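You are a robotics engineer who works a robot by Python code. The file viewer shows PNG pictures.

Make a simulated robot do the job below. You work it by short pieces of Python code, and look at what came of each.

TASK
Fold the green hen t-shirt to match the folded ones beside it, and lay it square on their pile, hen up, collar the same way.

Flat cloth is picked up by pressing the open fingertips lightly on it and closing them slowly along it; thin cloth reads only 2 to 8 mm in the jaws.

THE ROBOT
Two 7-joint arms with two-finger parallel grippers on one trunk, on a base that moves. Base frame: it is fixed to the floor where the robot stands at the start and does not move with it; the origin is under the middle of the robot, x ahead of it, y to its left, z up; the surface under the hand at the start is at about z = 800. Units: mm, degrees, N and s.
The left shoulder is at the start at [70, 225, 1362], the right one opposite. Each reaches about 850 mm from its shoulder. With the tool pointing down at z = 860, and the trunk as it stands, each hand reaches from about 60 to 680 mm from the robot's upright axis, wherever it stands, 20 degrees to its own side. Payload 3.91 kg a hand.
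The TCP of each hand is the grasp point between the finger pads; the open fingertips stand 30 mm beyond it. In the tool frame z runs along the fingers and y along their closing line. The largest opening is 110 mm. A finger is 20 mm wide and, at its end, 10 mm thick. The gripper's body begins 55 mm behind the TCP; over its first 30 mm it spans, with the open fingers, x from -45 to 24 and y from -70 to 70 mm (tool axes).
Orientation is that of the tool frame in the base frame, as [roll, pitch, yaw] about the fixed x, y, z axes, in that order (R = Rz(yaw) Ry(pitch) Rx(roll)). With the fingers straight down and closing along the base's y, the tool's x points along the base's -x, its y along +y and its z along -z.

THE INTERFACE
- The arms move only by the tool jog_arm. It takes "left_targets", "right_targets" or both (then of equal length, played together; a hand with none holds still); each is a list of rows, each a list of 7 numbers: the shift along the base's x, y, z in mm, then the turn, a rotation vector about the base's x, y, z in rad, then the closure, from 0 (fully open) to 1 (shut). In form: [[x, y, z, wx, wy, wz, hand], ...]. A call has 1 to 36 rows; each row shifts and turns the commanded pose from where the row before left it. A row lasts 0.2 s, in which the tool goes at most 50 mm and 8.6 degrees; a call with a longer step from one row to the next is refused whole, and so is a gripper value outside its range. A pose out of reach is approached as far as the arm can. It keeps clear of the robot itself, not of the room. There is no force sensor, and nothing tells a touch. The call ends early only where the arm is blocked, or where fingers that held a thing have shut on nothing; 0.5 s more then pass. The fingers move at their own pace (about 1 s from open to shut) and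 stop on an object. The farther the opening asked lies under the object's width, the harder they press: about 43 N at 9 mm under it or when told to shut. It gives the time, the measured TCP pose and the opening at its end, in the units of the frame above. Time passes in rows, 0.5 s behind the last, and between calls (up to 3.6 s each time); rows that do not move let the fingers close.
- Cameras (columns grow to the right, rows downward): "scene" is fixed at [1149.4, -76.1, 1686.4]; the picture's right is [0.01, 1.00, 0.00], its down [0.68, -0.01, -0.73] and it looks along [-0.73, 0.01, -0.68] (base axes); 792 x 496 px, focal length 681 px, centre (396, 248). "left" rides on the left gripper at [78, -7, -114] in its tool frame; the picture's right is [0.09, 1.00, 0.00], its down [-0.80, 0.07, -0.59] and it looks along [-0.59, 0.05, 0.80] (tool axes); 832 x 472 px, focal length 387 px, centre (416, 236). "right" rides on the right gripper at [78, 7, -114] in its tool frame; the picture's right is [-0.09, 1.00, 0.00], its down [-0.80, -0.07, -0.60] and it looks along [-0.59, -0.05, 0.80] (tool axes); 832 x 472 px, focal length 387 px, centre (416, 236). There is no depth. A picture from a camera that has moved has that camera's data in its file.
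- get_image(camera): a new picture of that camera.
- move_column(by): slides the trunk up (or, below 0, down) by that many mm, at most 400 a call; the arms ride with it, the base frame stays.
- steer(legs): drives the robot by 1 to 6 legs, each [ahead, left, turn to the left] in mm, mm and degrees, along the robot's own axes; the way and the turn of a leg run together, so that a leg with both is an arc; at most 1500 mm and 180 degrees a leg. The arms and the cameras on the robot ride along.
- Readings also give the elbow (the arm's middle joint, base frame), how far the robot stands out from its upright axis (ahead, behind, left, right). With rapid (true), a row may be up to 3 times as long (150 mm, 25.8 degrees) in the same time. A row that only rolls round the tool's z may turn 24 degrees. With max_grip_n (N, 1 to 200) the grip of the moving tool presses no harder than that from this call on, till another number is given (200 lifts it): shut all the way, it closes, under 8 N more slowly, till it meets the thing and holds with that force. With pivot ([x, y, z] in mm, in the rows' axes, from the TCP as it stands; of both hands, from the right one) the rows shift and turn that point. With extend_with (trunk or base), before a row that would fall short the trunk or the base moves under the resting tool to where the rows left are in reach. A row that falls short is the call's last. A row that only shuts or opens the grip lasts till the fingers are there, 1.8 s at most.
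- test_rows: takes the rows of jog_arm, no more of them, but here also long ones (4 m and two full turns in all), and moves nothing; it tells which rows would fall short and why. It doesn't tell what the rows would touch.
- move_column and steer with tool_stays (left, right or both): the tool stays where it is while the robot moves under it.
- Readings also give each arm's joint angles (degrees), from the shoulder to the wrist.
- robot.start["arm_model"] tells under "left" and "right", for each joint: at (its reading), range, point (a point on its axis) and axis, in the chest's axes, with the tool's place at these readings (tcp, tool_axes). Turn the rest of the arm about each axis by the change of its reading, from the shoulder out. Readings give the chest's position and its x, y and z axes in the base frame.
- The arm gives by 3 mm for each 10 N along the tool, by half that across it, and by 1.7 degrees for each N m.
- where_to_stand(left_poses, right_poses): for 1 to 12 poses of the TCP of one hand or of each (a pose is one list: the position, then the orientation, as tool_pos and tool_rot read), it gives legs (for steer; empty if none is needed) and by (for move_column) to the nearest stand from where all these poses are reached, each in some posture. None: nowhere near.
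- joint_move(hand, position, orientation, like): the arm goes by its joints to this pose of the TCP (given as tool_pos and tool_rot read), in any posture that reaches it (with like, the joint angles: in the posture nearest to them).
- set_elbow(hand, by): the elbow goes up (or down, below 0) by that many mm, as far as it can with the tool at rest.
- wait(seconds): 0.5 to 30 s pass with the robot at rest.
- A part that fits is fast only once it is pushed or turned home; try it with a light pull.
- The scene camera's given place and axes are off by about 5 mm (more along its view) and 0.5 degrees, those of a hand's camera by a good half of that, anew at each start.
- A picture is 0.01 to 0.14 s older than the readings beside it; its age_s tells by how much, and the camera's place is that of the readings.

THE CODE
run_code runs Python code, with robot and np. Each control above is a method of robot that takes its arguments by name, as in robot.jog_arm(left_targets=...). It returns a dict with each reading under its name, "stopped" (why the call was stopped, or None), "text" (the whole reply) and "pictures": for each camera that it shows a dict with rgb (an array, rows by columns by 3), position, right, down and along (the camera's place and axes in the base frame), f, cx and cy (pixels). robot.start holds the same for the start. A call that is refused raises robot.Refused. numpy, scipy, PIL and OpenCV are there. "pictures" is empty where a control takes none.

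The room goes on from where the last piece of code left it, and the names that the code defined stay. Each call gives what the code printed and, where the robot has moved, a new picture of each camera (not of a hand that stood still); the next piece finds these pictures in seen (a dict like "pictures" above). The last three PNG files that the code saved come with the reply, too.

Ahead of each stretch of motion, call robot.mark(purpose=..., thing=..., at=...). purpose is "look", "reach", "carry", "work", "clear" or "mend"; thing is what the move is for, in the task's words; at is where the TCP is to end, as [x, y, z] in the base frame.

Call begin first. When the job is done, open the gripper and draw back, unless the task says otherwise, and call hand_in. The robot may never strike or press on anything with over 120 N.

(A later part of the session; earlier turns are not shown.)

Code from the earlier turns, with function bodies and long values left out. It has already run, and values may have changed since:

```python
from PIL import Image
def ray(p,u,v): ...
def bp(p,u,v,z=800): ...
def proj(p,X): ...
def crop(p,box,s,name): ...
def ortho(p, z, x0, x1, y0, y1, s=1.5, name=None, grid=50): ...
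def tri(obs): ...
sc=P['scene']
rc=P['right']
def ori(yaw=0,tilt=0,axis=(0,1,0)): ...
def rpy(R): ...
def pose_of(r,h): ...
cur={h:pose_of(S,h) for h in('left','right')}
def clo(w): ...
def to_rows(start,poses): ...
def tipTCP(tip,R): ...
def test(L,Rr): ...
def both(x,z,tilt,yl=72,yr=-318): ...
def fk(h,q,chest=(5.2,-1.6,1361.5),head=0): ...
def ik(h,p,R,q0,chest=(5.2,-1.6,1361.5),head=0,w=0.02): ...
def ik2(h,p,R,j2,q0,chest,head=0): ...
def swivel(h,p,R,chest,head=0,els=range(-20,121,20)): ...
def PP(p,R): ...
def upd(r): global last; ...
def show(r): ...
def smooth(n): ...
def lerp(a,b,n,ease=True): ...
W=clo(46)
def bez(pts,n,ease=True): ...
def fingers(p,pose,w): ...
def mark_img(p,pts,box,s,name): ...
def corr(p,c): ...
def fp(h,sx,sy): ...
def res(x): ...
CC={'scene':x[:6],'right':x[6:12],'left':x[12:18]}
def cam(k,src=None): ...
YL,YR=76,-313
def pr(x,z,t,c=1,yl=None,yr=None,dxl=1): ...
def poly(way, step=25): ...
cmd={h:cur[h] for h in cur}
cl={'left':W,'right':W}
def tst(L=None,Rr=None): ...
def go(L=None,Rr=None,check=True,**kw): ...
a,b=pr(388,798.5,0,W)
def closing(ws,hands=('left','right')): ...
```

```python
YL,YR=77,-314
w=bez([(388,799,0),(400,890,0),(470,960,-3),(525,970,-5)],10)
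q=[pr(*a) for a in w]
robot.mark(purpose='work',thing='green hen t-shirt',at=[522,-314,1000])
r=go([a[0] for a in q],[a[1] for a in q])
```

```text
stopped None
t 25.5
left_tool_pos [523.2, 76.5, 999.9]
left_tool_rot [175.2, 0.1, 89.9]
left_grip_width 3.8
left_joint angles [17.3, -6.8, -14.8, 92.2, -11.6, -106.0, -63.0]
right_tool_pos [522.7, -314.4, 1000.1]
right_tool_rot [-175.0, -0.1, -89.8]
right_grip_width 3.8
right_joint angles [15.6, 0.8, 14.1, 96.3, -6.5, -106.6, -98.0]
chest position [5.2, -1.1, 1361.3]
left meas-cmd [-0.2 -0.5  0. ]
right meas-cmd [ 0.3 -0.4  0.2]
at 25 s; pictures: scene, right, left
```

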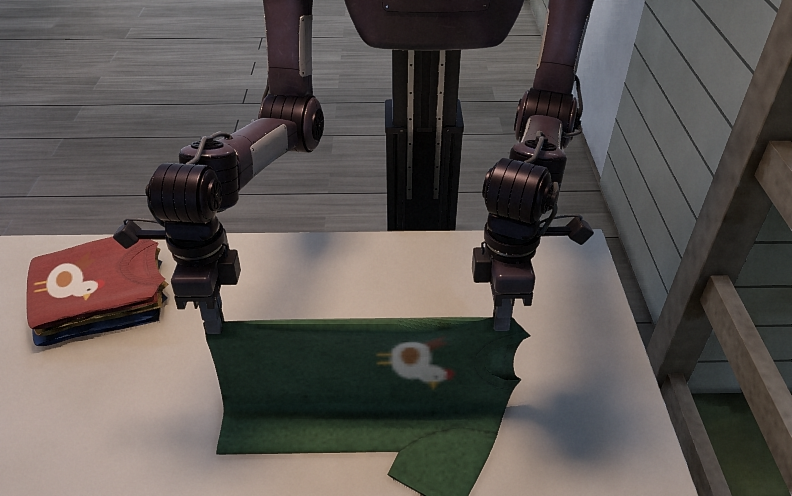

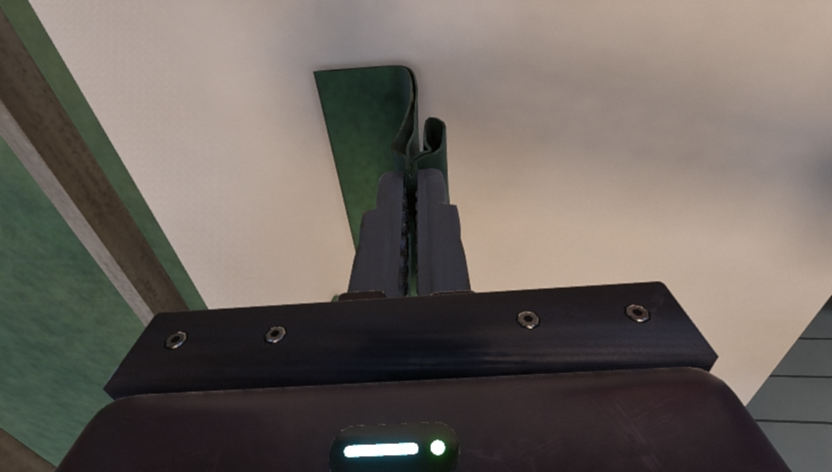

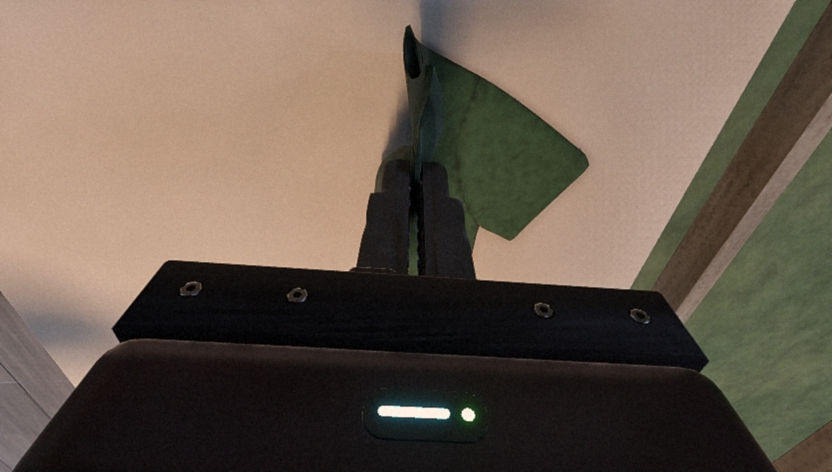

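```python
def zoom(p,box,s,name,g=0.55):
    im=np.array(Image.fromarray(p['rgb']).crop(box).resize(((box[2]-box[0])*s,(box[3]-box[1])*s),Image.BICUBIC))
    Image.fromarray((255*(im/255.)**g).astype('u1')).save(name)
zoom(seen['right'],(300,40,500,220),5,'a.png'); zoom(seen['left'],(330,10,530,220),5,'b.png')
for xn,t in ((330,-25),(340,-20),(350,-25),(350,-15),(330,-10)):
    w=poly([(525,970,-5),(xn+150,945,-10),(xn+20,818,t),(xn,810,t),(xn-12,840,t),(xn+20,875,t/2),(xn+120,880,0)],30)
    q=[pr(*a) for a in w]
    print(xn,t,len(q),tst([a[0] for a in q],[a[1] for a in q]))
```

```text
330 -25 18 right hand would fall short: row 14 (row 14: the arm would meet the robot's body; short by 17.0 mm and 4.0 degrees; another posture of the arm reaches the last pose; with extend_with the robot looks for a place from which the rows are in reach)
340 -20 18 right hand would fall short: row 14 (row 14: the arm would meet the robot's body; short by 9.0 mm and 2.0 degrees; another posture of the arm reaches the last pose; with extend_with the robot looks for a place from which the rows are in reach)
350 -25 18 every row is in reach
350 -15 18 right hand would fall short: row 14 (row 14: the arm would meet the robot's body; short by 17.0 mm and 2.0 degrees; another posture of the arm reaches the last pose; with extend_with the robot looks for a place from which the rows are in reach)
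330 -10 18 right hand would fall short: row 13 (row 13: the arm would meet the robot's body; short by 23.0 mm and 2.0 degrees; another posture of the arm reaches the last pose; with extend_with the robot looks for a place from which the rows are in reach)
at 27 s; pictures: scene, a.png, b.png
```

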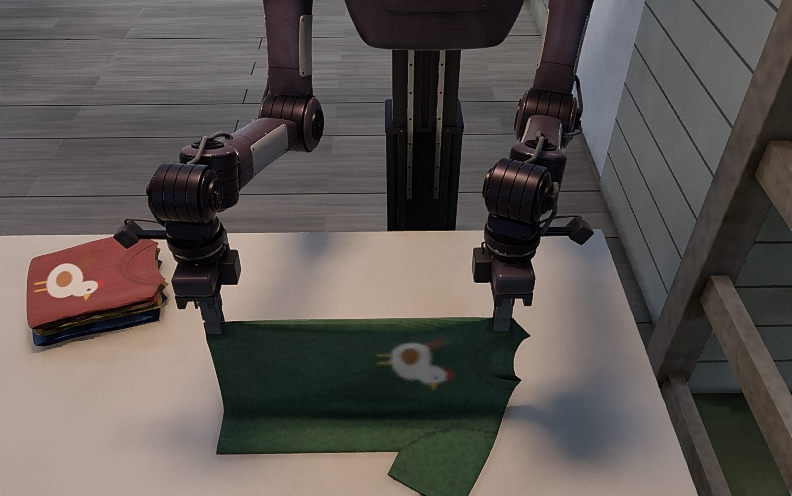

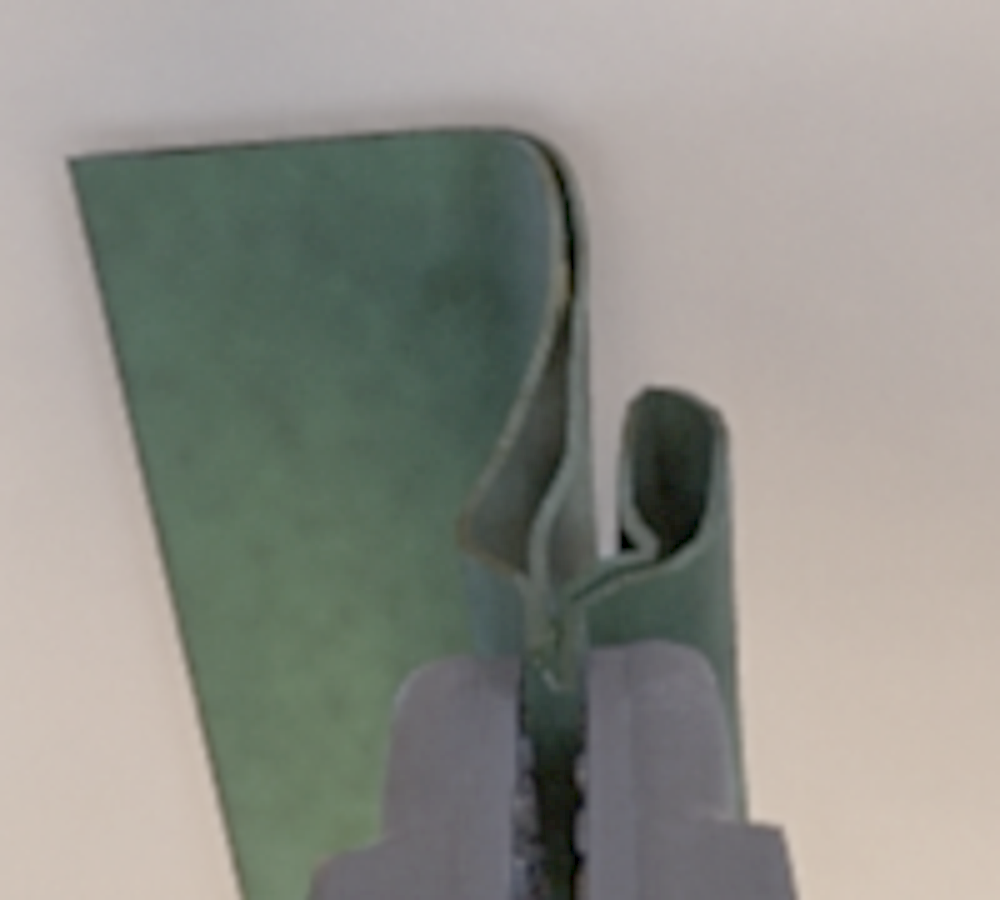

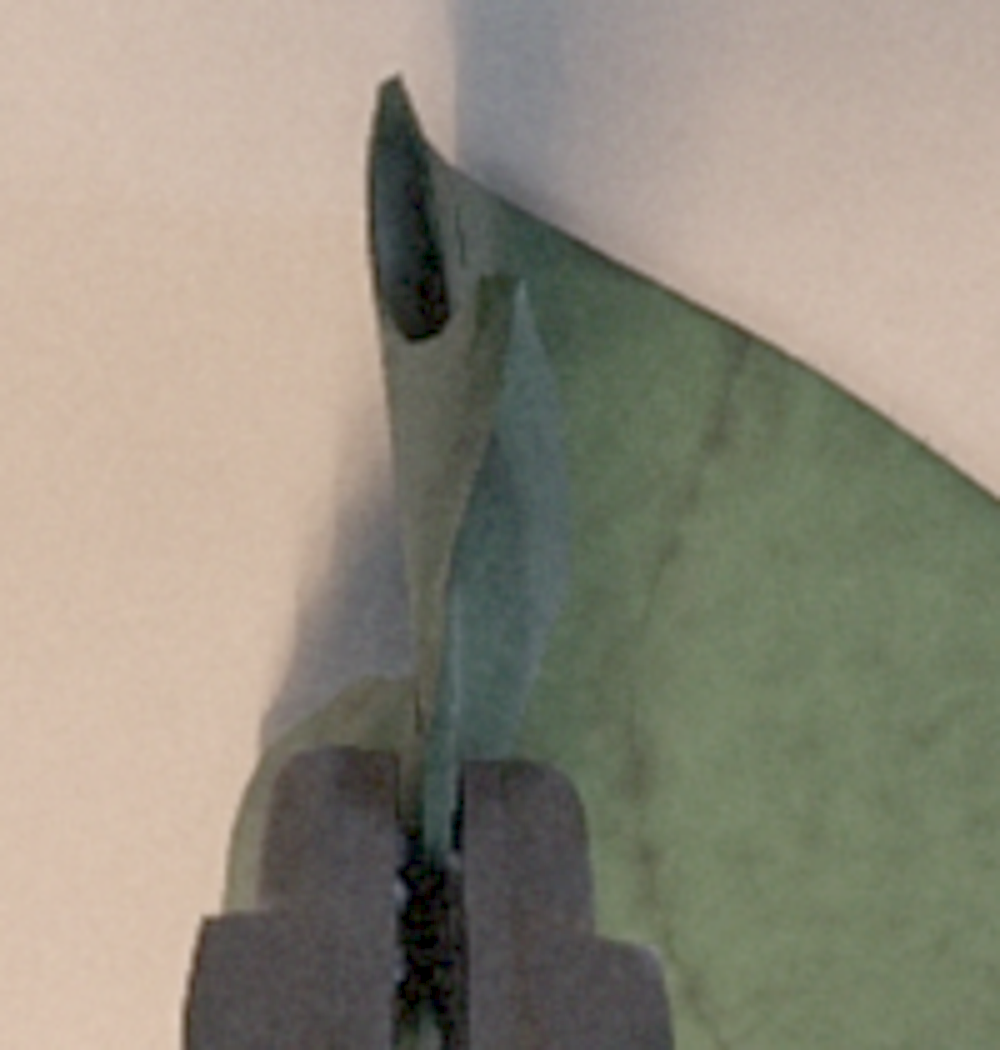

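```python
w=poly([(525,970,-5),(512,950,-8),(485,932,-11),(417,860,-20),(386,836,-23),(366,820,-25),(351,812,-25)],18)
q=[pr(*a) for a in w]; print(len(q))
robot.mark(purpose='work',thing='green hen t-shirt',at=[338,-314,839])
r=go([a[0] for a in q],[a[1] for a in q])
if r: zoom(seen['right'],(200,60,560,260),4,'a.png'); zoom(seen['left'],(300,10,660,230),4,'b.png')
```

```text
16
stopped None
t 31.2
left_tool_pos [339.1, 77.2, 839.1]
left_tool_rot [155.5, 0.3, 90.0]
left_grip_width 3.5
left_joint angles [3.4, 34.9, -66.2, 107.7, 16.8, -66.9, -34.9]
right_tool_pos [338.5, -313.4, 839.2]
right_tool_rot [-154.9, 0.2, -89.9]
right_grip_width 3.8
right_joint angles [-33.1, 1.1, 19.5, 111.0, -28.1, -50.9, -77.1]
chest position [2.4, -0.3, 1361.2]
left meas-cmd [-0.2  0.2 -0.1]
right meas-cmd [0.2 0.6 0. ]
at 31 s; pictures: scene, right, left, a.png, b.png
```

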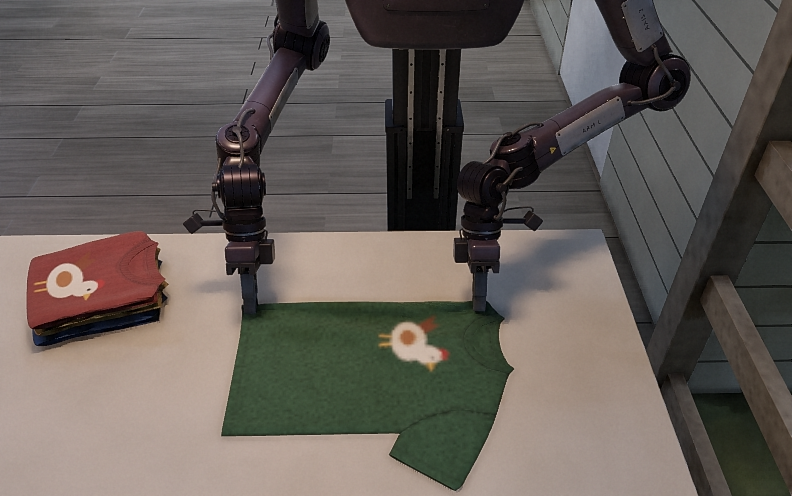

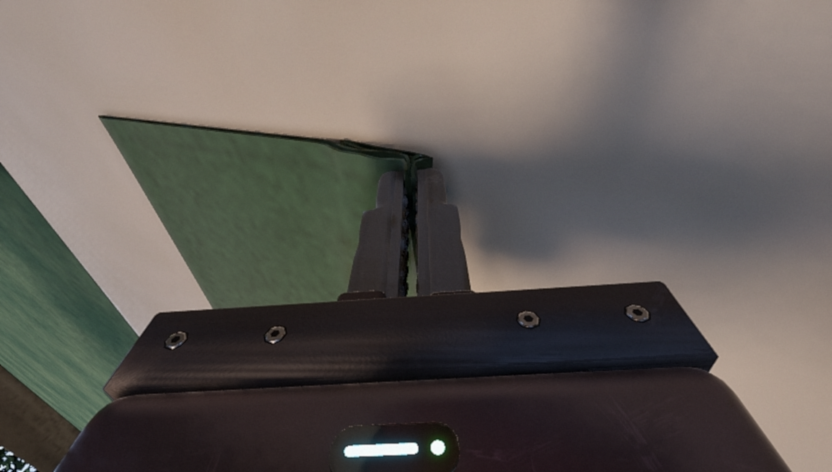

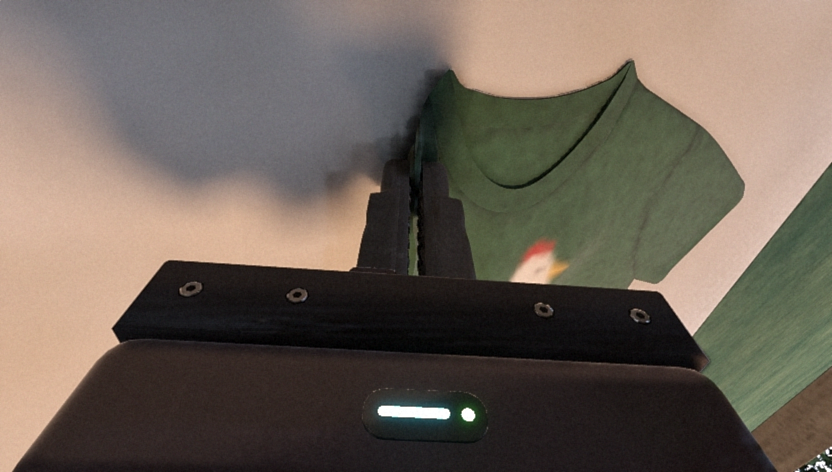

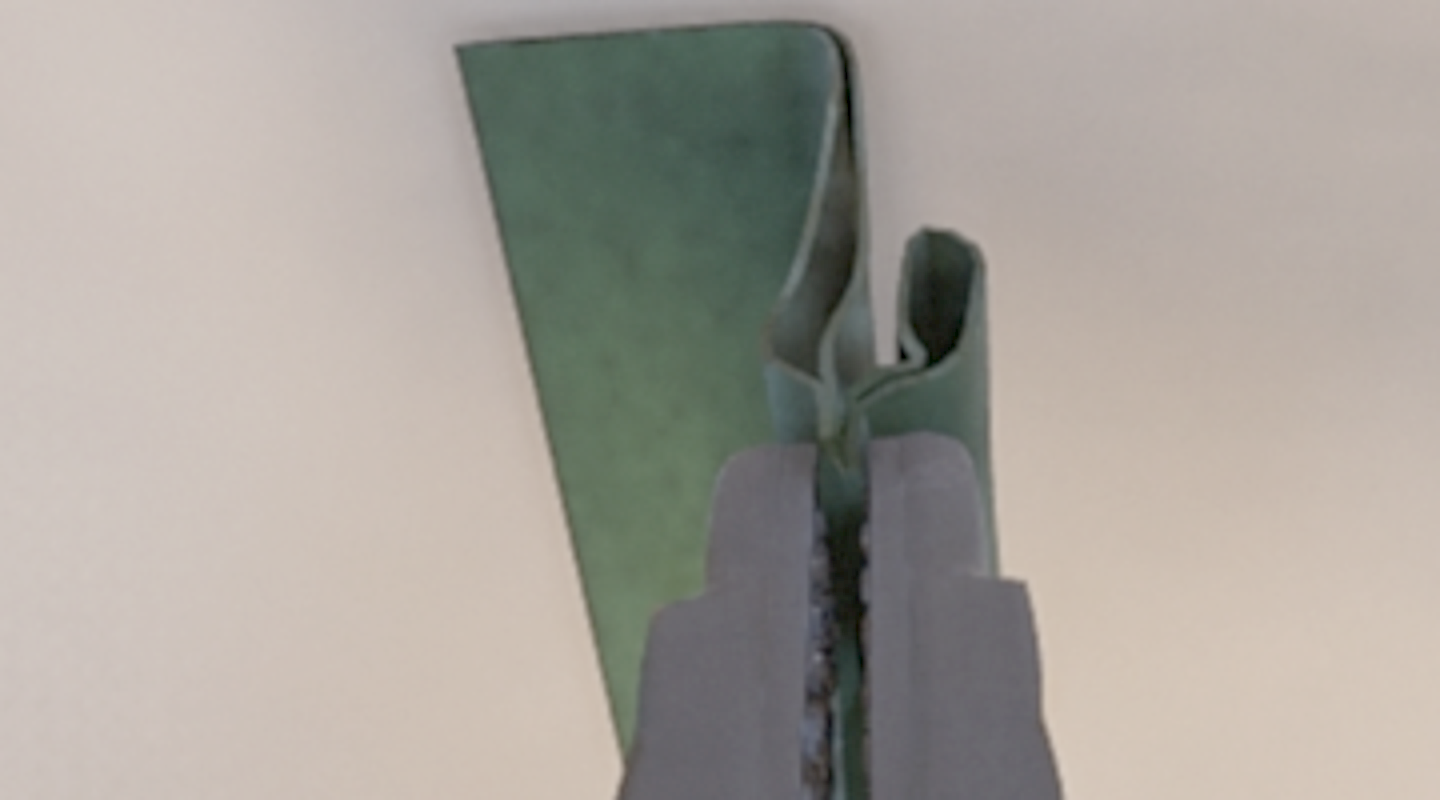

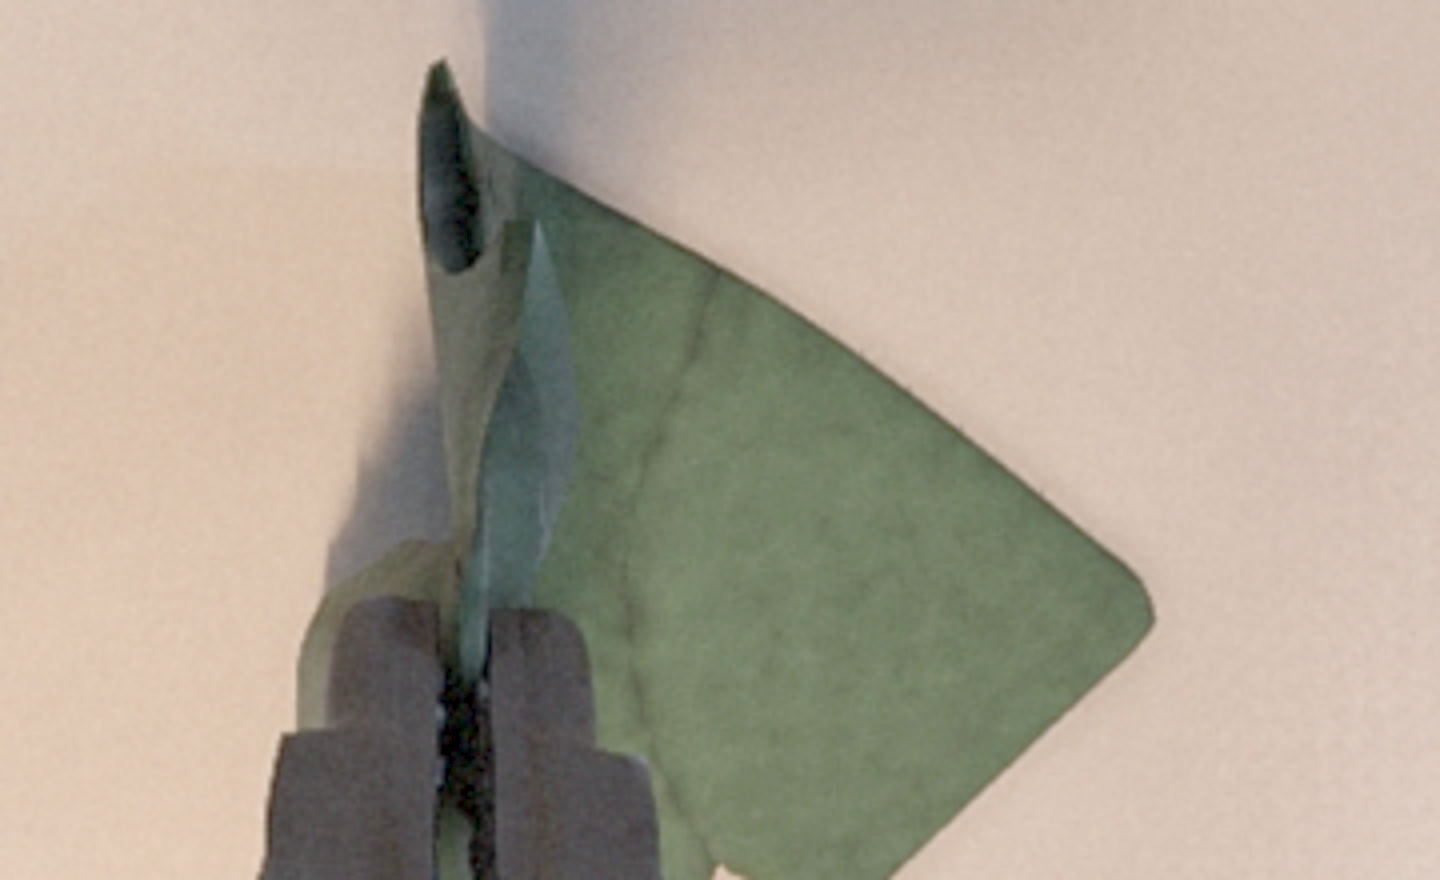

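```python
zoom(seen['right'],(280,110,480,220),6,'a.png')
s_=cam('scene')
print(bp(s_,222,436,801).round(1),bp(s_,399,433,801).round(1),bp(s_,514,370,801).round(1),bp(s_,460,490,801).round(1),bp(cam('right'),99,116,801).round(1),bp(cam('left'),633,60,801).round(1))
ortho(s_,802,250,720,-400,200,2,'o.png')
for t2 in (0,10,20):
    w=poly([(351,812,-25),(342,835,-25),(370,860,-15),(500,850,0),(503,802,0),(450,920,0),(345,965,0),(400,905,t2/2),(490,815,t2),(500,860,t2)],40)
    q=[pr(*a) for a in w]
    print(t2,len(q),tst([a[0] for a in q],[a[1] for a in q]))
```

```text
[ 589.3 -324.8  801. ] [588.3 -64.2 801. ] [475.9 122.5 801. ] [679.3  18.3 801. ] [ 582.4 -324.8  801. ] [472.3 122.8 801. ]
0 25 every row is in reach
10 25 every row is in reach
20 25 every row is in reach
at 31 s; pictures: scene, a.png, o.png
```

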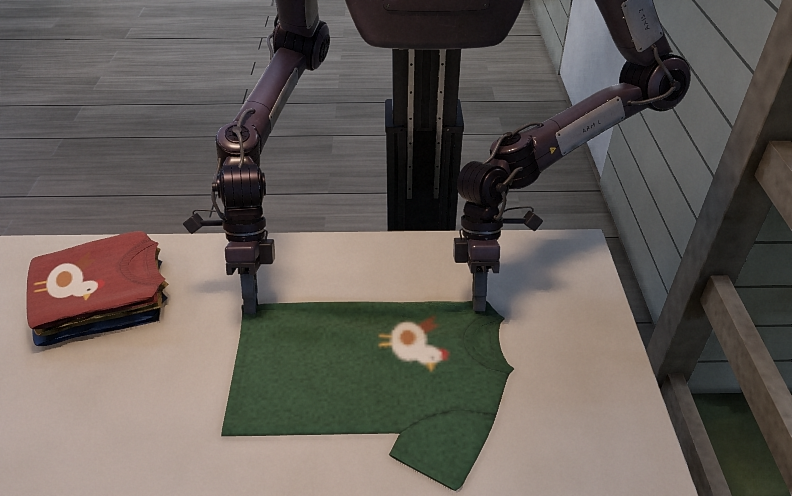

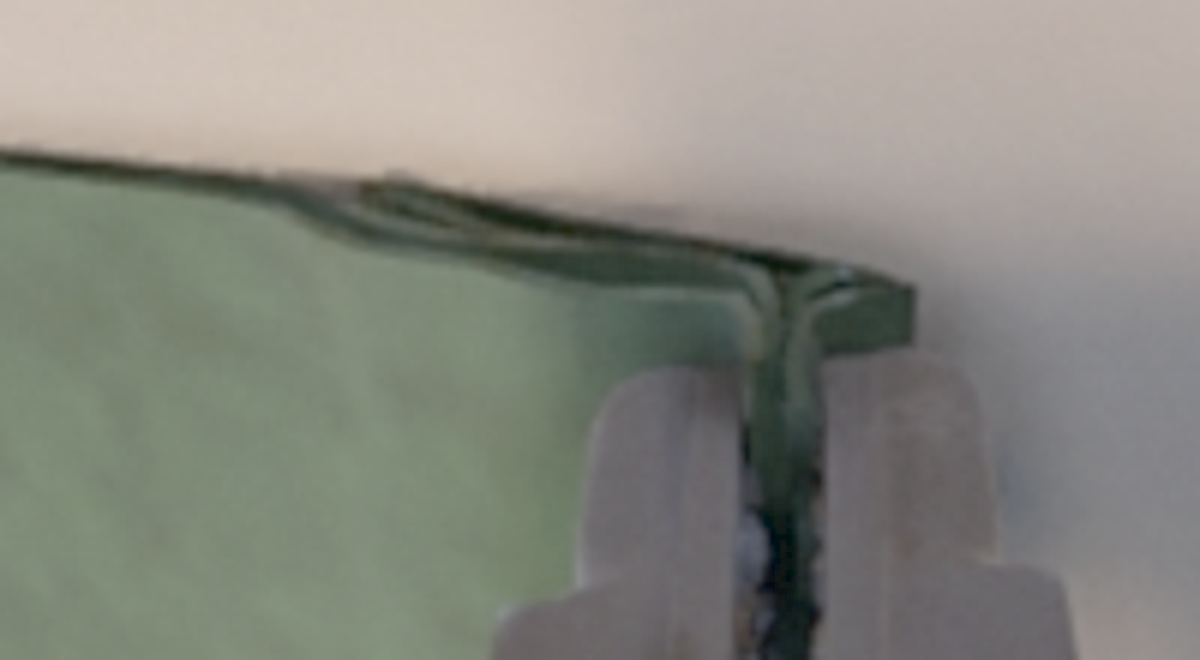

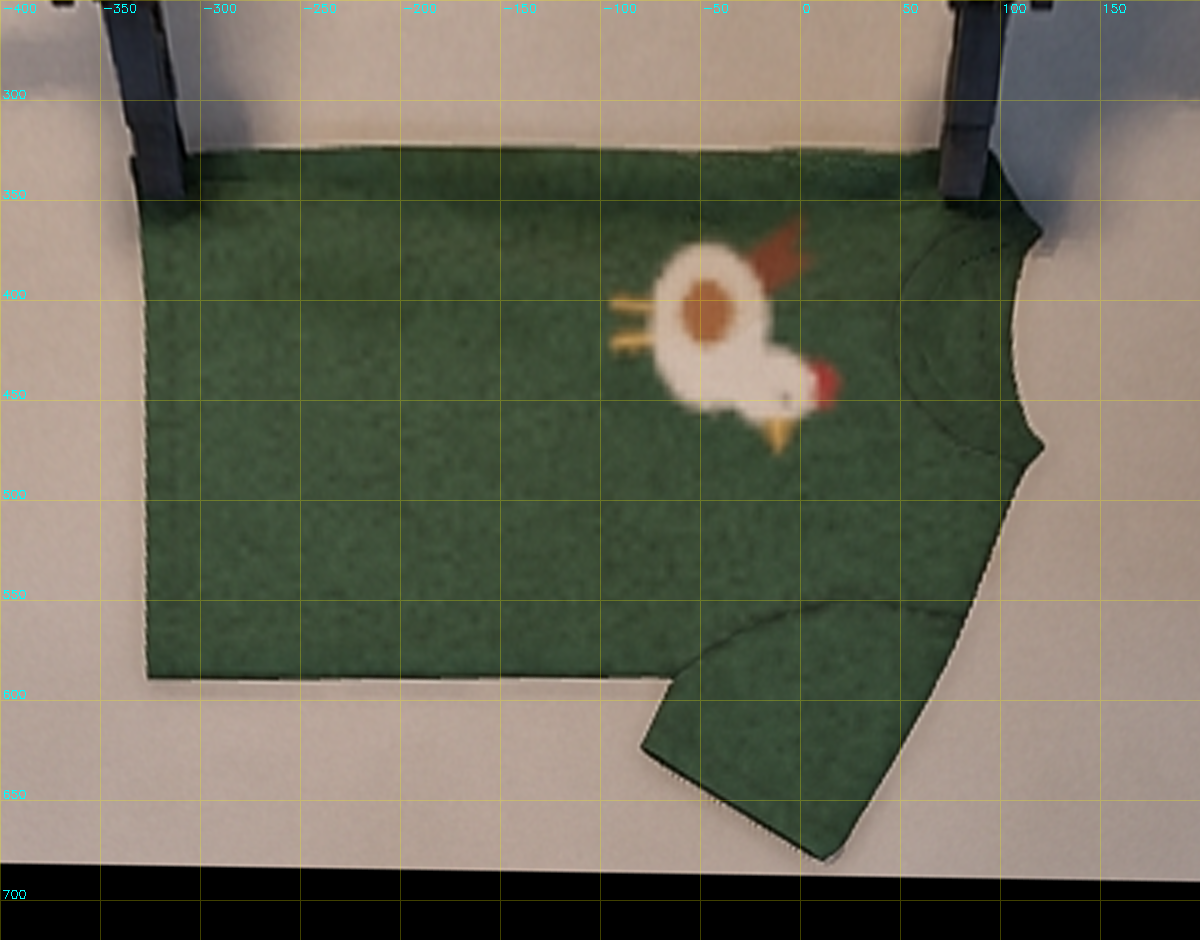

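```python
robot.mark(purpose='clear',thing='green hen t-shirt',at=[330,-314,865])
w=[(351,814,-25,clo(14)),(350,817,-25,clo(26)),(349,819,-25,clo(32)),(346,827,-25,clo(36)),(343,840,-25,clo(40))]
q=[pr(*a) for a in w]
w2=bez([(343,840,-25,clo(40)),(350,875,-22,W),(480,875,-3,W),(510,835,0,W)],8)
q2=[pr(*a,yl=77,yr=-311,dxl=0) for a in w2]
print(tst([a[0] for a in q+q2],[a[1] for a in q+q2]))
r=go([a[0] for a in q],[a[1] for a in q])
if r:
    robot.mark(purpose='reach',thing='green hen t-shirt',at=[510,-311,830])
    r=go([a[0] for a in q2],[a[1] for a in q2])
```

```text
every row is in reach
stopped None
t 33.2
left_tool_pos [330.8, 77.1, 866.9]
left_tool_rot [155.3, 0.3, 90.0]
left_grip_width 40.2
left_joint angles [4.5, 37.4, -68.3, 113.5, 19.2, -70.8, -35.3]
right_tool_pos [329.9, -314.2, 867.3]
right_tool_rot [-155.0, 0.3, -89.8]
right_grip_width 40.2
right_joint angles [-34.4, -1.1, 23.0, 116.6, -34.6, -54.1, -74.0]
chest position [1.9, -0.2, 1361.1]
left meas-cmd [-0.5  0.1 -0.3]
right meas-cmd [-0.4 -0.2  0.1]
stopped None
t 35.9
left_tool_pos [509.9, 76.9, 864.9]
left_tool_rot [-180.0, 0.0, 90.0]
left_grip_width 44.1
left_joint angles [15.3, -4.4, -16.3, 73.8, -11.8, -89.6, -61.4]
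right_tool_pos [509.8, -311.6, 864.7]
right_tool_rot [-179.8, 0.0, -89.8]
right_grip_width 44.1
right_joint angles [14.8, 4.8, 16.7, 74.4, -41.2, -89.4, -66.4]
chest position [5.0, -1.1, 1361.1]
left meas-cmd [-0.1 -0.1 -0.1]
right meas-cmd [-0.2 -0.6 -0.3]
at 36 s; pictures: scene, right, left
```

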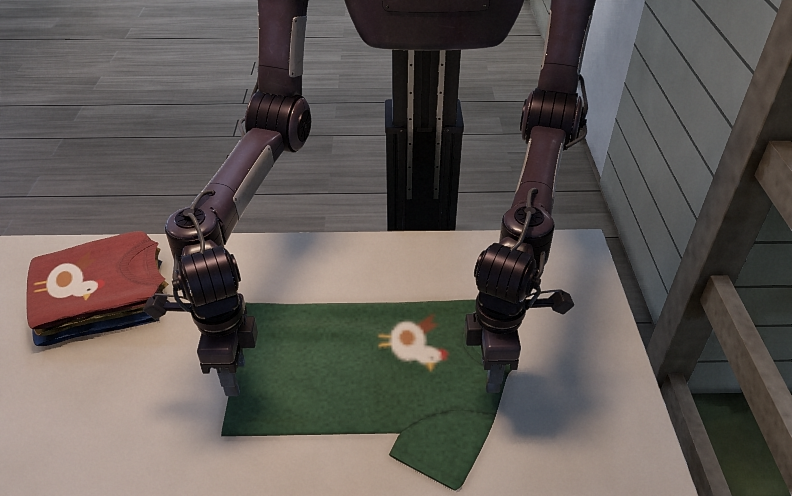

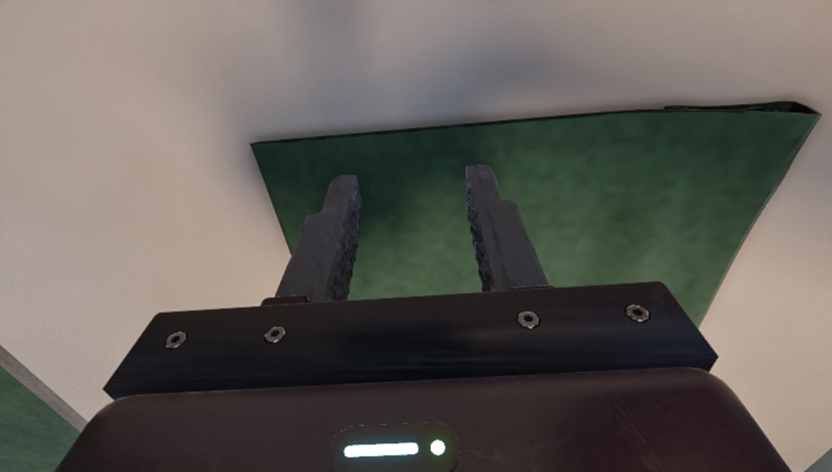

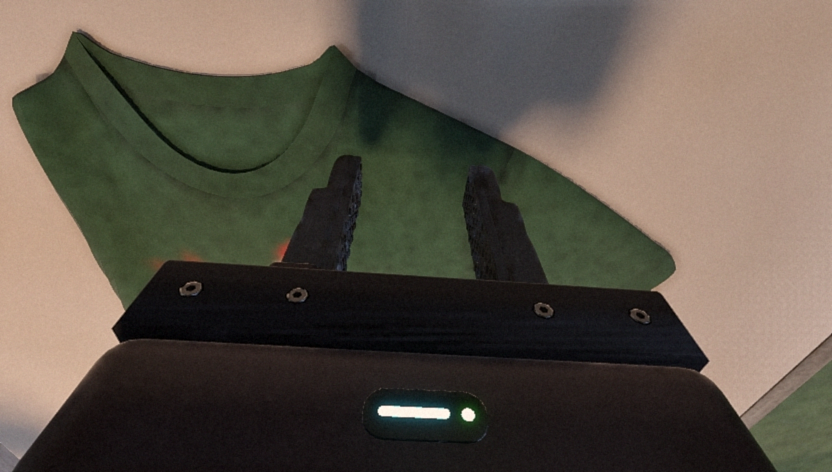

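```python
a=ortho(cam('right'),802,300,620,-370,-220,3);b=ortho(cam('left'),802,300,620,0,150,3)
Image.fromarray((255*(np.hstack([a,b])/255.)**.7).astype('u1')).save('o.png')
zoom(seen['right'],(630,70,832,170),6,'a.png')
rr,ll=cam('right'),cam('left')
print(bp(rr,250,143,801).round(1),bp(rr,821,113,806).round(1),bp(rr,665,107,801).round(1))
print(bp(ll,76,31,806).round(1),bp(ll,334,45,802).round(1),bp(ll,12,100,806).round(1))
# pile with corrected cameras
s0=corr(sc,CC['scene']); rc0=corr(rc,CC['right'])
print('eye',tri([(s0,10+472/6,210+478/6),(rc0,218/5,264/5)]))
print('beak',tri([(s0,10+456/6,210+543/6),(rc0,326/5,421/5)]))
ortho(s0,850,150,500,-780,-400,3,'p.png')
```

```text
[ 587.2 -324.8  801. ] [ 326.7 -319.3  806. ] [ 393.9 -325.9  801. ]
[368.8 118.6 806. ] [472.2 121.7 802. ] [328.5  87.3 806. ]
eye (array([ 337.4557528 , -582.62268788,  852.53888938]), [array([0.3, 0.2]), array([-0.8,  0. ])])
beak (array([ 365.32273753, -577.35245669,  855.66029373]), [array([0.3, 0.2]), array([-0.8,  0. ])])
at 36 s; pictures: o.png, a.png, p.png
```

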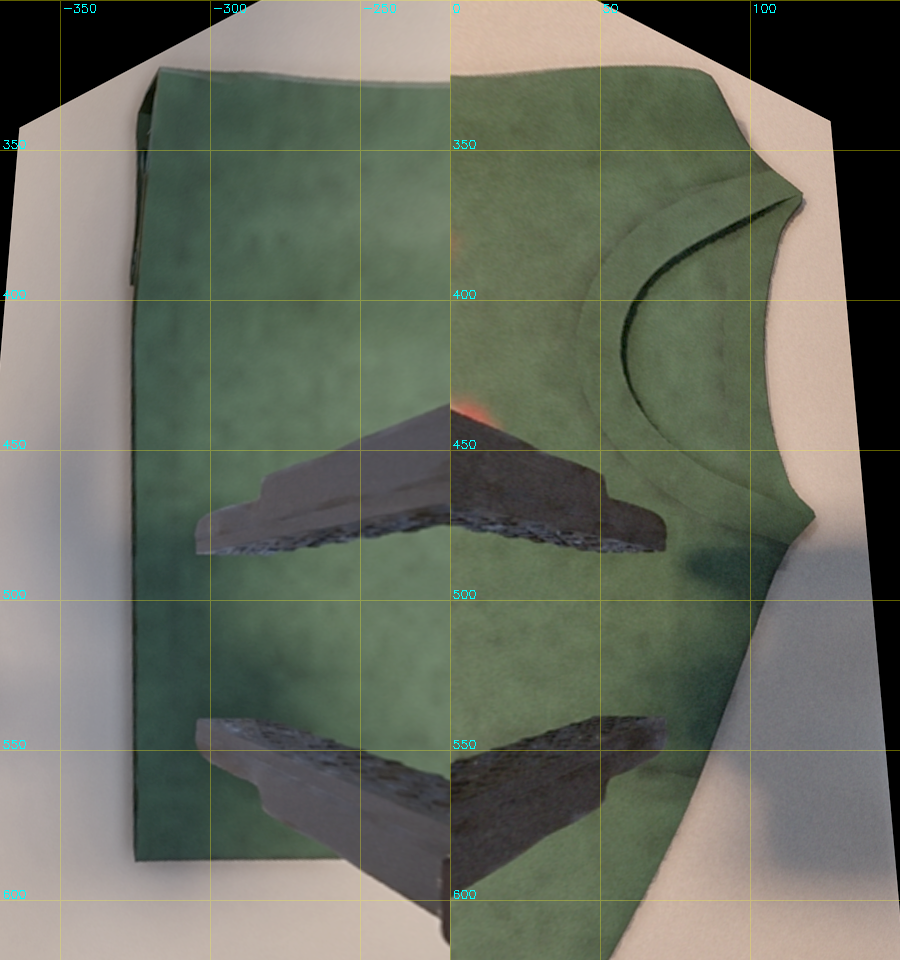

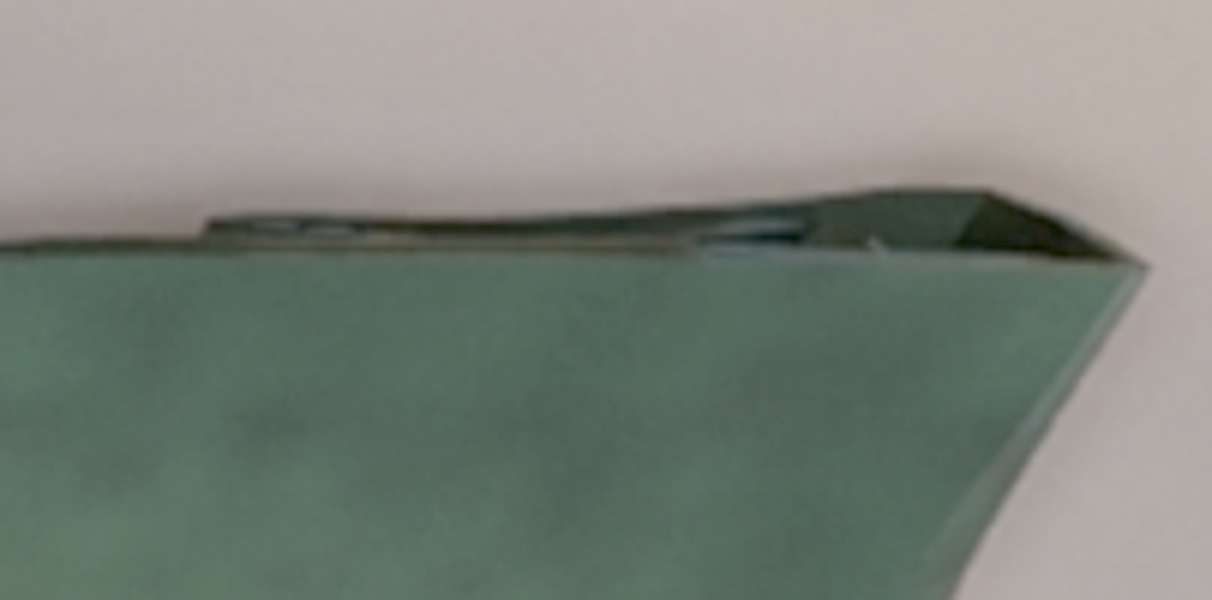

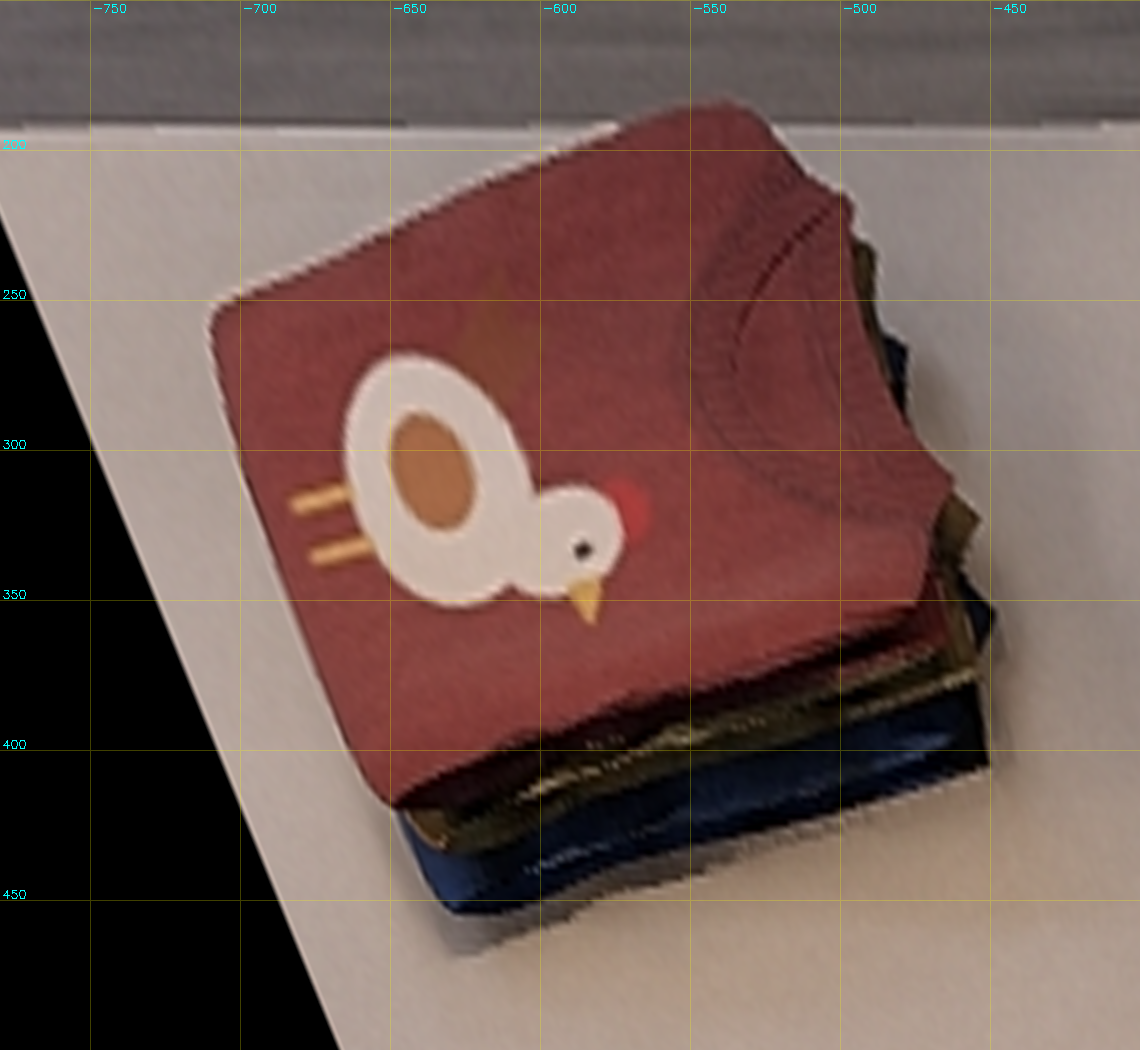

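```python
YL,YR=77,-311
a,b=pr(509.5,798.5,0,W,dxl=0)
robot.mark(purpose='reach',thing='green hen t-shirt',at=[509,-311,830])
r=go(lerp((*cmd['left'],W),a,4),lerp((*cmd['right'],W),b,4))
robot.mark(purpose='work',thing='green hen t-shirt',at=[509,-311,830])
dz=[cur[h][0][2]-cmd[h][0][2] for h in cur]
if all(1.5<d<6 for d in dz): r=closing([36,28,20,12,0])
```

```text
stopped None
t 37.1
left_tool_pos [510.3, 77.0, 832.1]
left_tool_rot [179.8, 0.0, 90.0]
left_grip_width 44.1
left_joint angles [16.6, -3.9, -17.4, 67.0, -11.3, -83.6, -61.0]
right_tool_pos [509.7, -311.8, 831.9]
right_tool_rot [-179.7, 0.0, -89.8]
right_grip_width 44.1
right_joint angles [15.1, 8.2, 11.8, 67.9, -38.3, -82.3, -65.7]
chest position [2.9, -0.9, 1361.5]
left meas-cmd [0.8 0.  3.6]
right meas-cmd [ 0.2 -0.8  3.4]
stopped None
t 43.9
left_tool_pos [511.0, 76.6, 832.0]
left_tool_rot [-179.8, 0.3, 90.0]
left_grip_width 4.5
left_joint angles [16.9, -4.2, -16.8, 66.6, -11.6, -83.9, -61.2]
right_tool_pos [510.0, -311.5, 831.9]
right_tool_rot [-179.9, 0.1, -89.9]
right_grip_width 4.2
right_joint angles [15.2, 8.1, 12.0, 67.8, -38.4, -82.6, -65.7]
chest position [3.2, -0.8, 1361.1]
left meas-cmd [ 1.5 -0.4  3.5]
right meas-cmd [ 0.5 -0.5  3.4]
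at 44 s; pictures: scene, right, left
```

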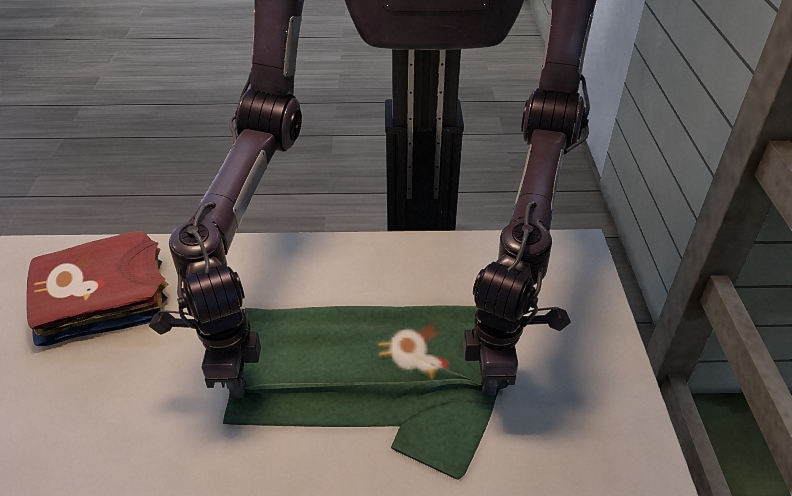

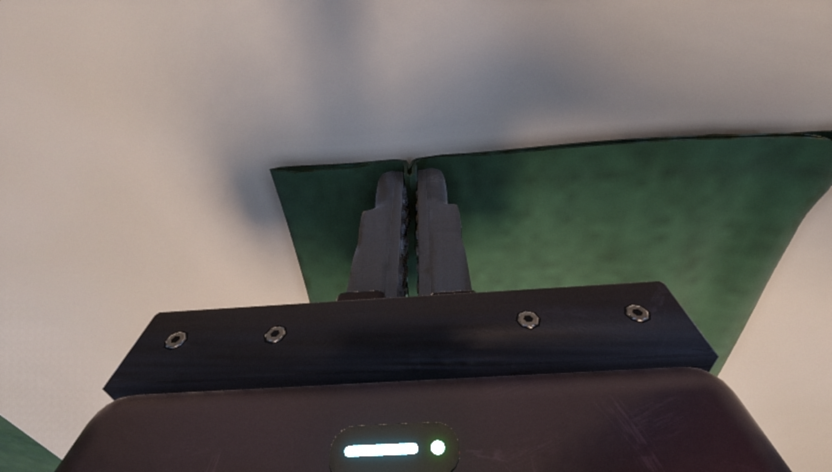

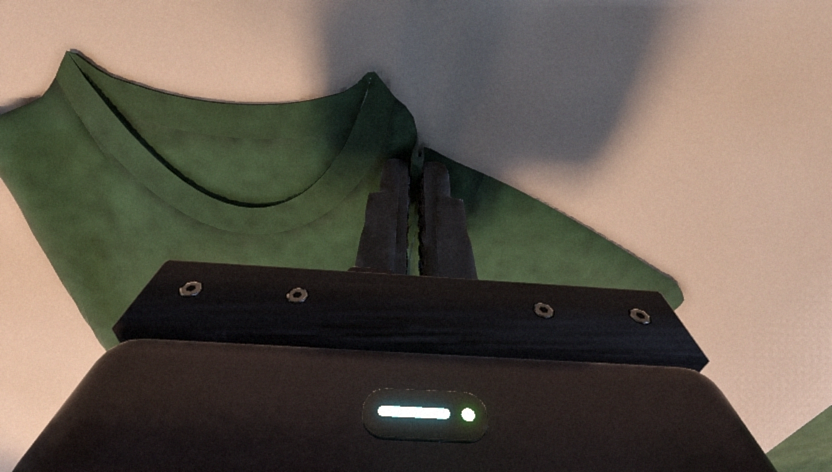

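```python
ortho(cam('scene'),806,250,720,-400,200,2,'o.png')
zoom(seen['right'],(600,100,832,220),5,'a.png')
rr=cam('right'); print(bp(rr,690,135,801).round(1),bp(rr,705,134,801).round(1))
```

```text
[ 401.2 -326.2  801. ] [ 395.6 -326.1  801. ]
at 44 s; pictures: o.png, a.png
```

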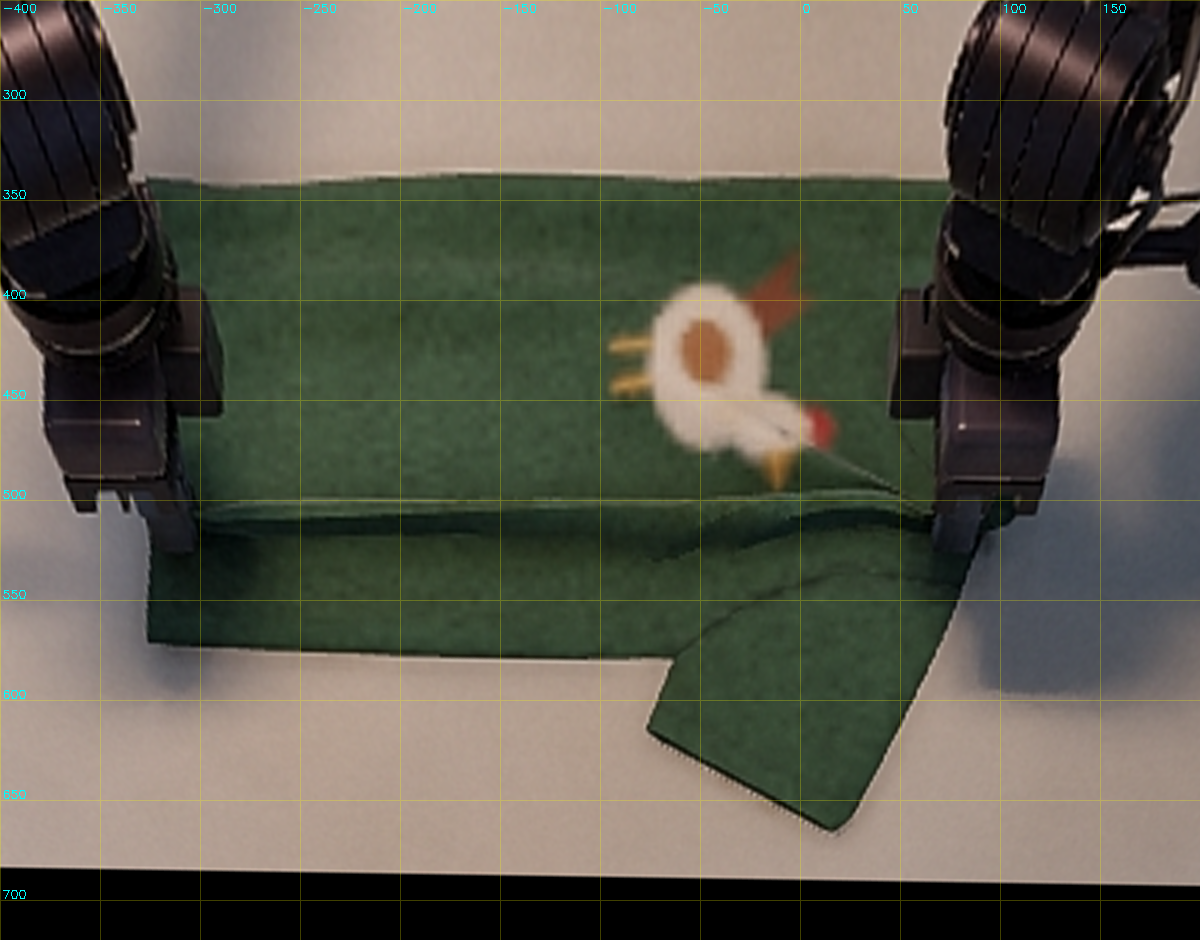

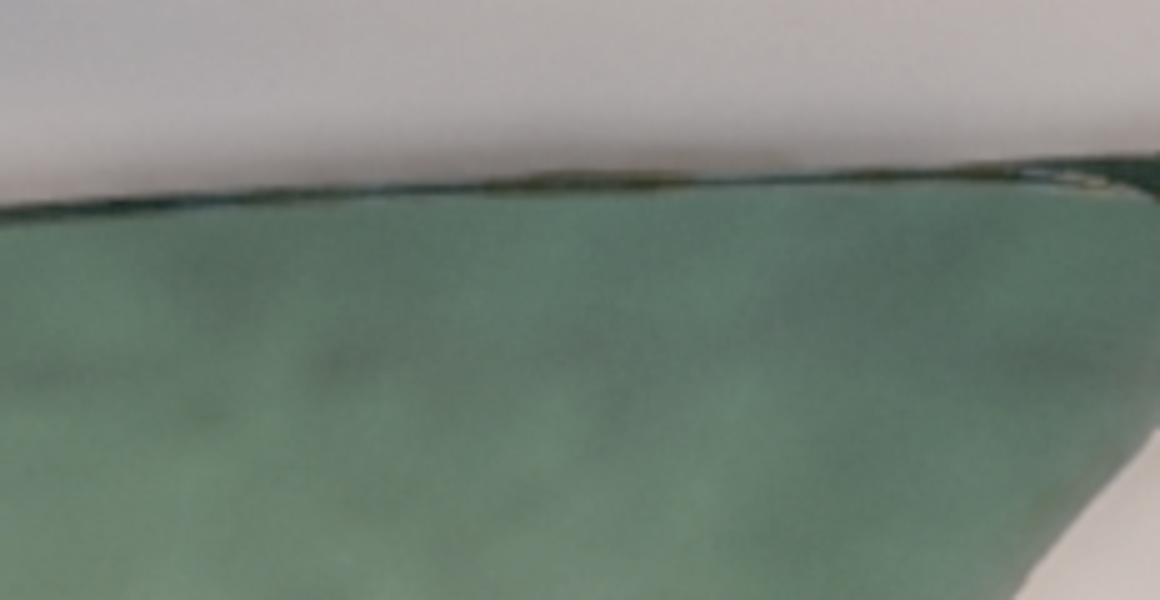

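```python
YL,YR=78,-312
w=bez([(509.5,799,0),(492,875,0),(420,955,0),(335,966,0)],11)
print([(round(a[0]),round(a[1]),round(np.hypot(a[0]-340,a[1]-803))) for a in w])
q=[pr(*a,dxl=0) for a in w]
w2=poly([(335,966,0),(350,948,5),(420,872,16),(465,830,22),(490,813,22)],18)
q2=[pr(*a,dxl=0) for a in w2]
print(tst([a[0] for a in q+q2],[a[1] for a in q+q2]))
robot.mark(purpose='work',thing='green hen t-shirt',at=[335,-312,996])
r=go([a[0] for a in q],[a[1] for a in q])
```

```text
[(506, 812, 166), (500, 830, 162), (490, 851, 157), (476, 873, 153), (458, 896, 150), (437, 917, 150), (414, 935, 151), (391, 949, 154), (368, 958, 158), (349, 963, 161), (335, 966, 163)]
left hand would fall short: row 25 (row 25: joint 3 at its end (1 is at the shoulder); short by 4.0 mm and 0.0 degrees; another posture of the arm reaches the last pose; with extend_with the robot looks for a place from which the rows are in reach)
stopped None
t 49.9
left_tool_pos [334.6, 78.0, 995.7]
left_tool_rot [-179.6, 0.2, 90.0]
left_grip_width 4.2
left_joint angles [-12.1, 0.6, -24.1, 124.2, -10.1, -113.4, -57.1]
right_tool_pos [335.1, -312.2, 996.2]
right_tool_rot [180.0, 0.1, -90.0]
right_grip_width 4.2
right_joint angles [57.2, 78.0, -76.1, 123.8, -78.0, -15.6, 43.4]
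chest position [3.2, -2.0, 1361.5]
left meas-cmd [-0.4  0.  -0.3]
right meas-cmd [ 0.1 -0.2  0.2]
at 50 s; pictures: scene, right, left
```

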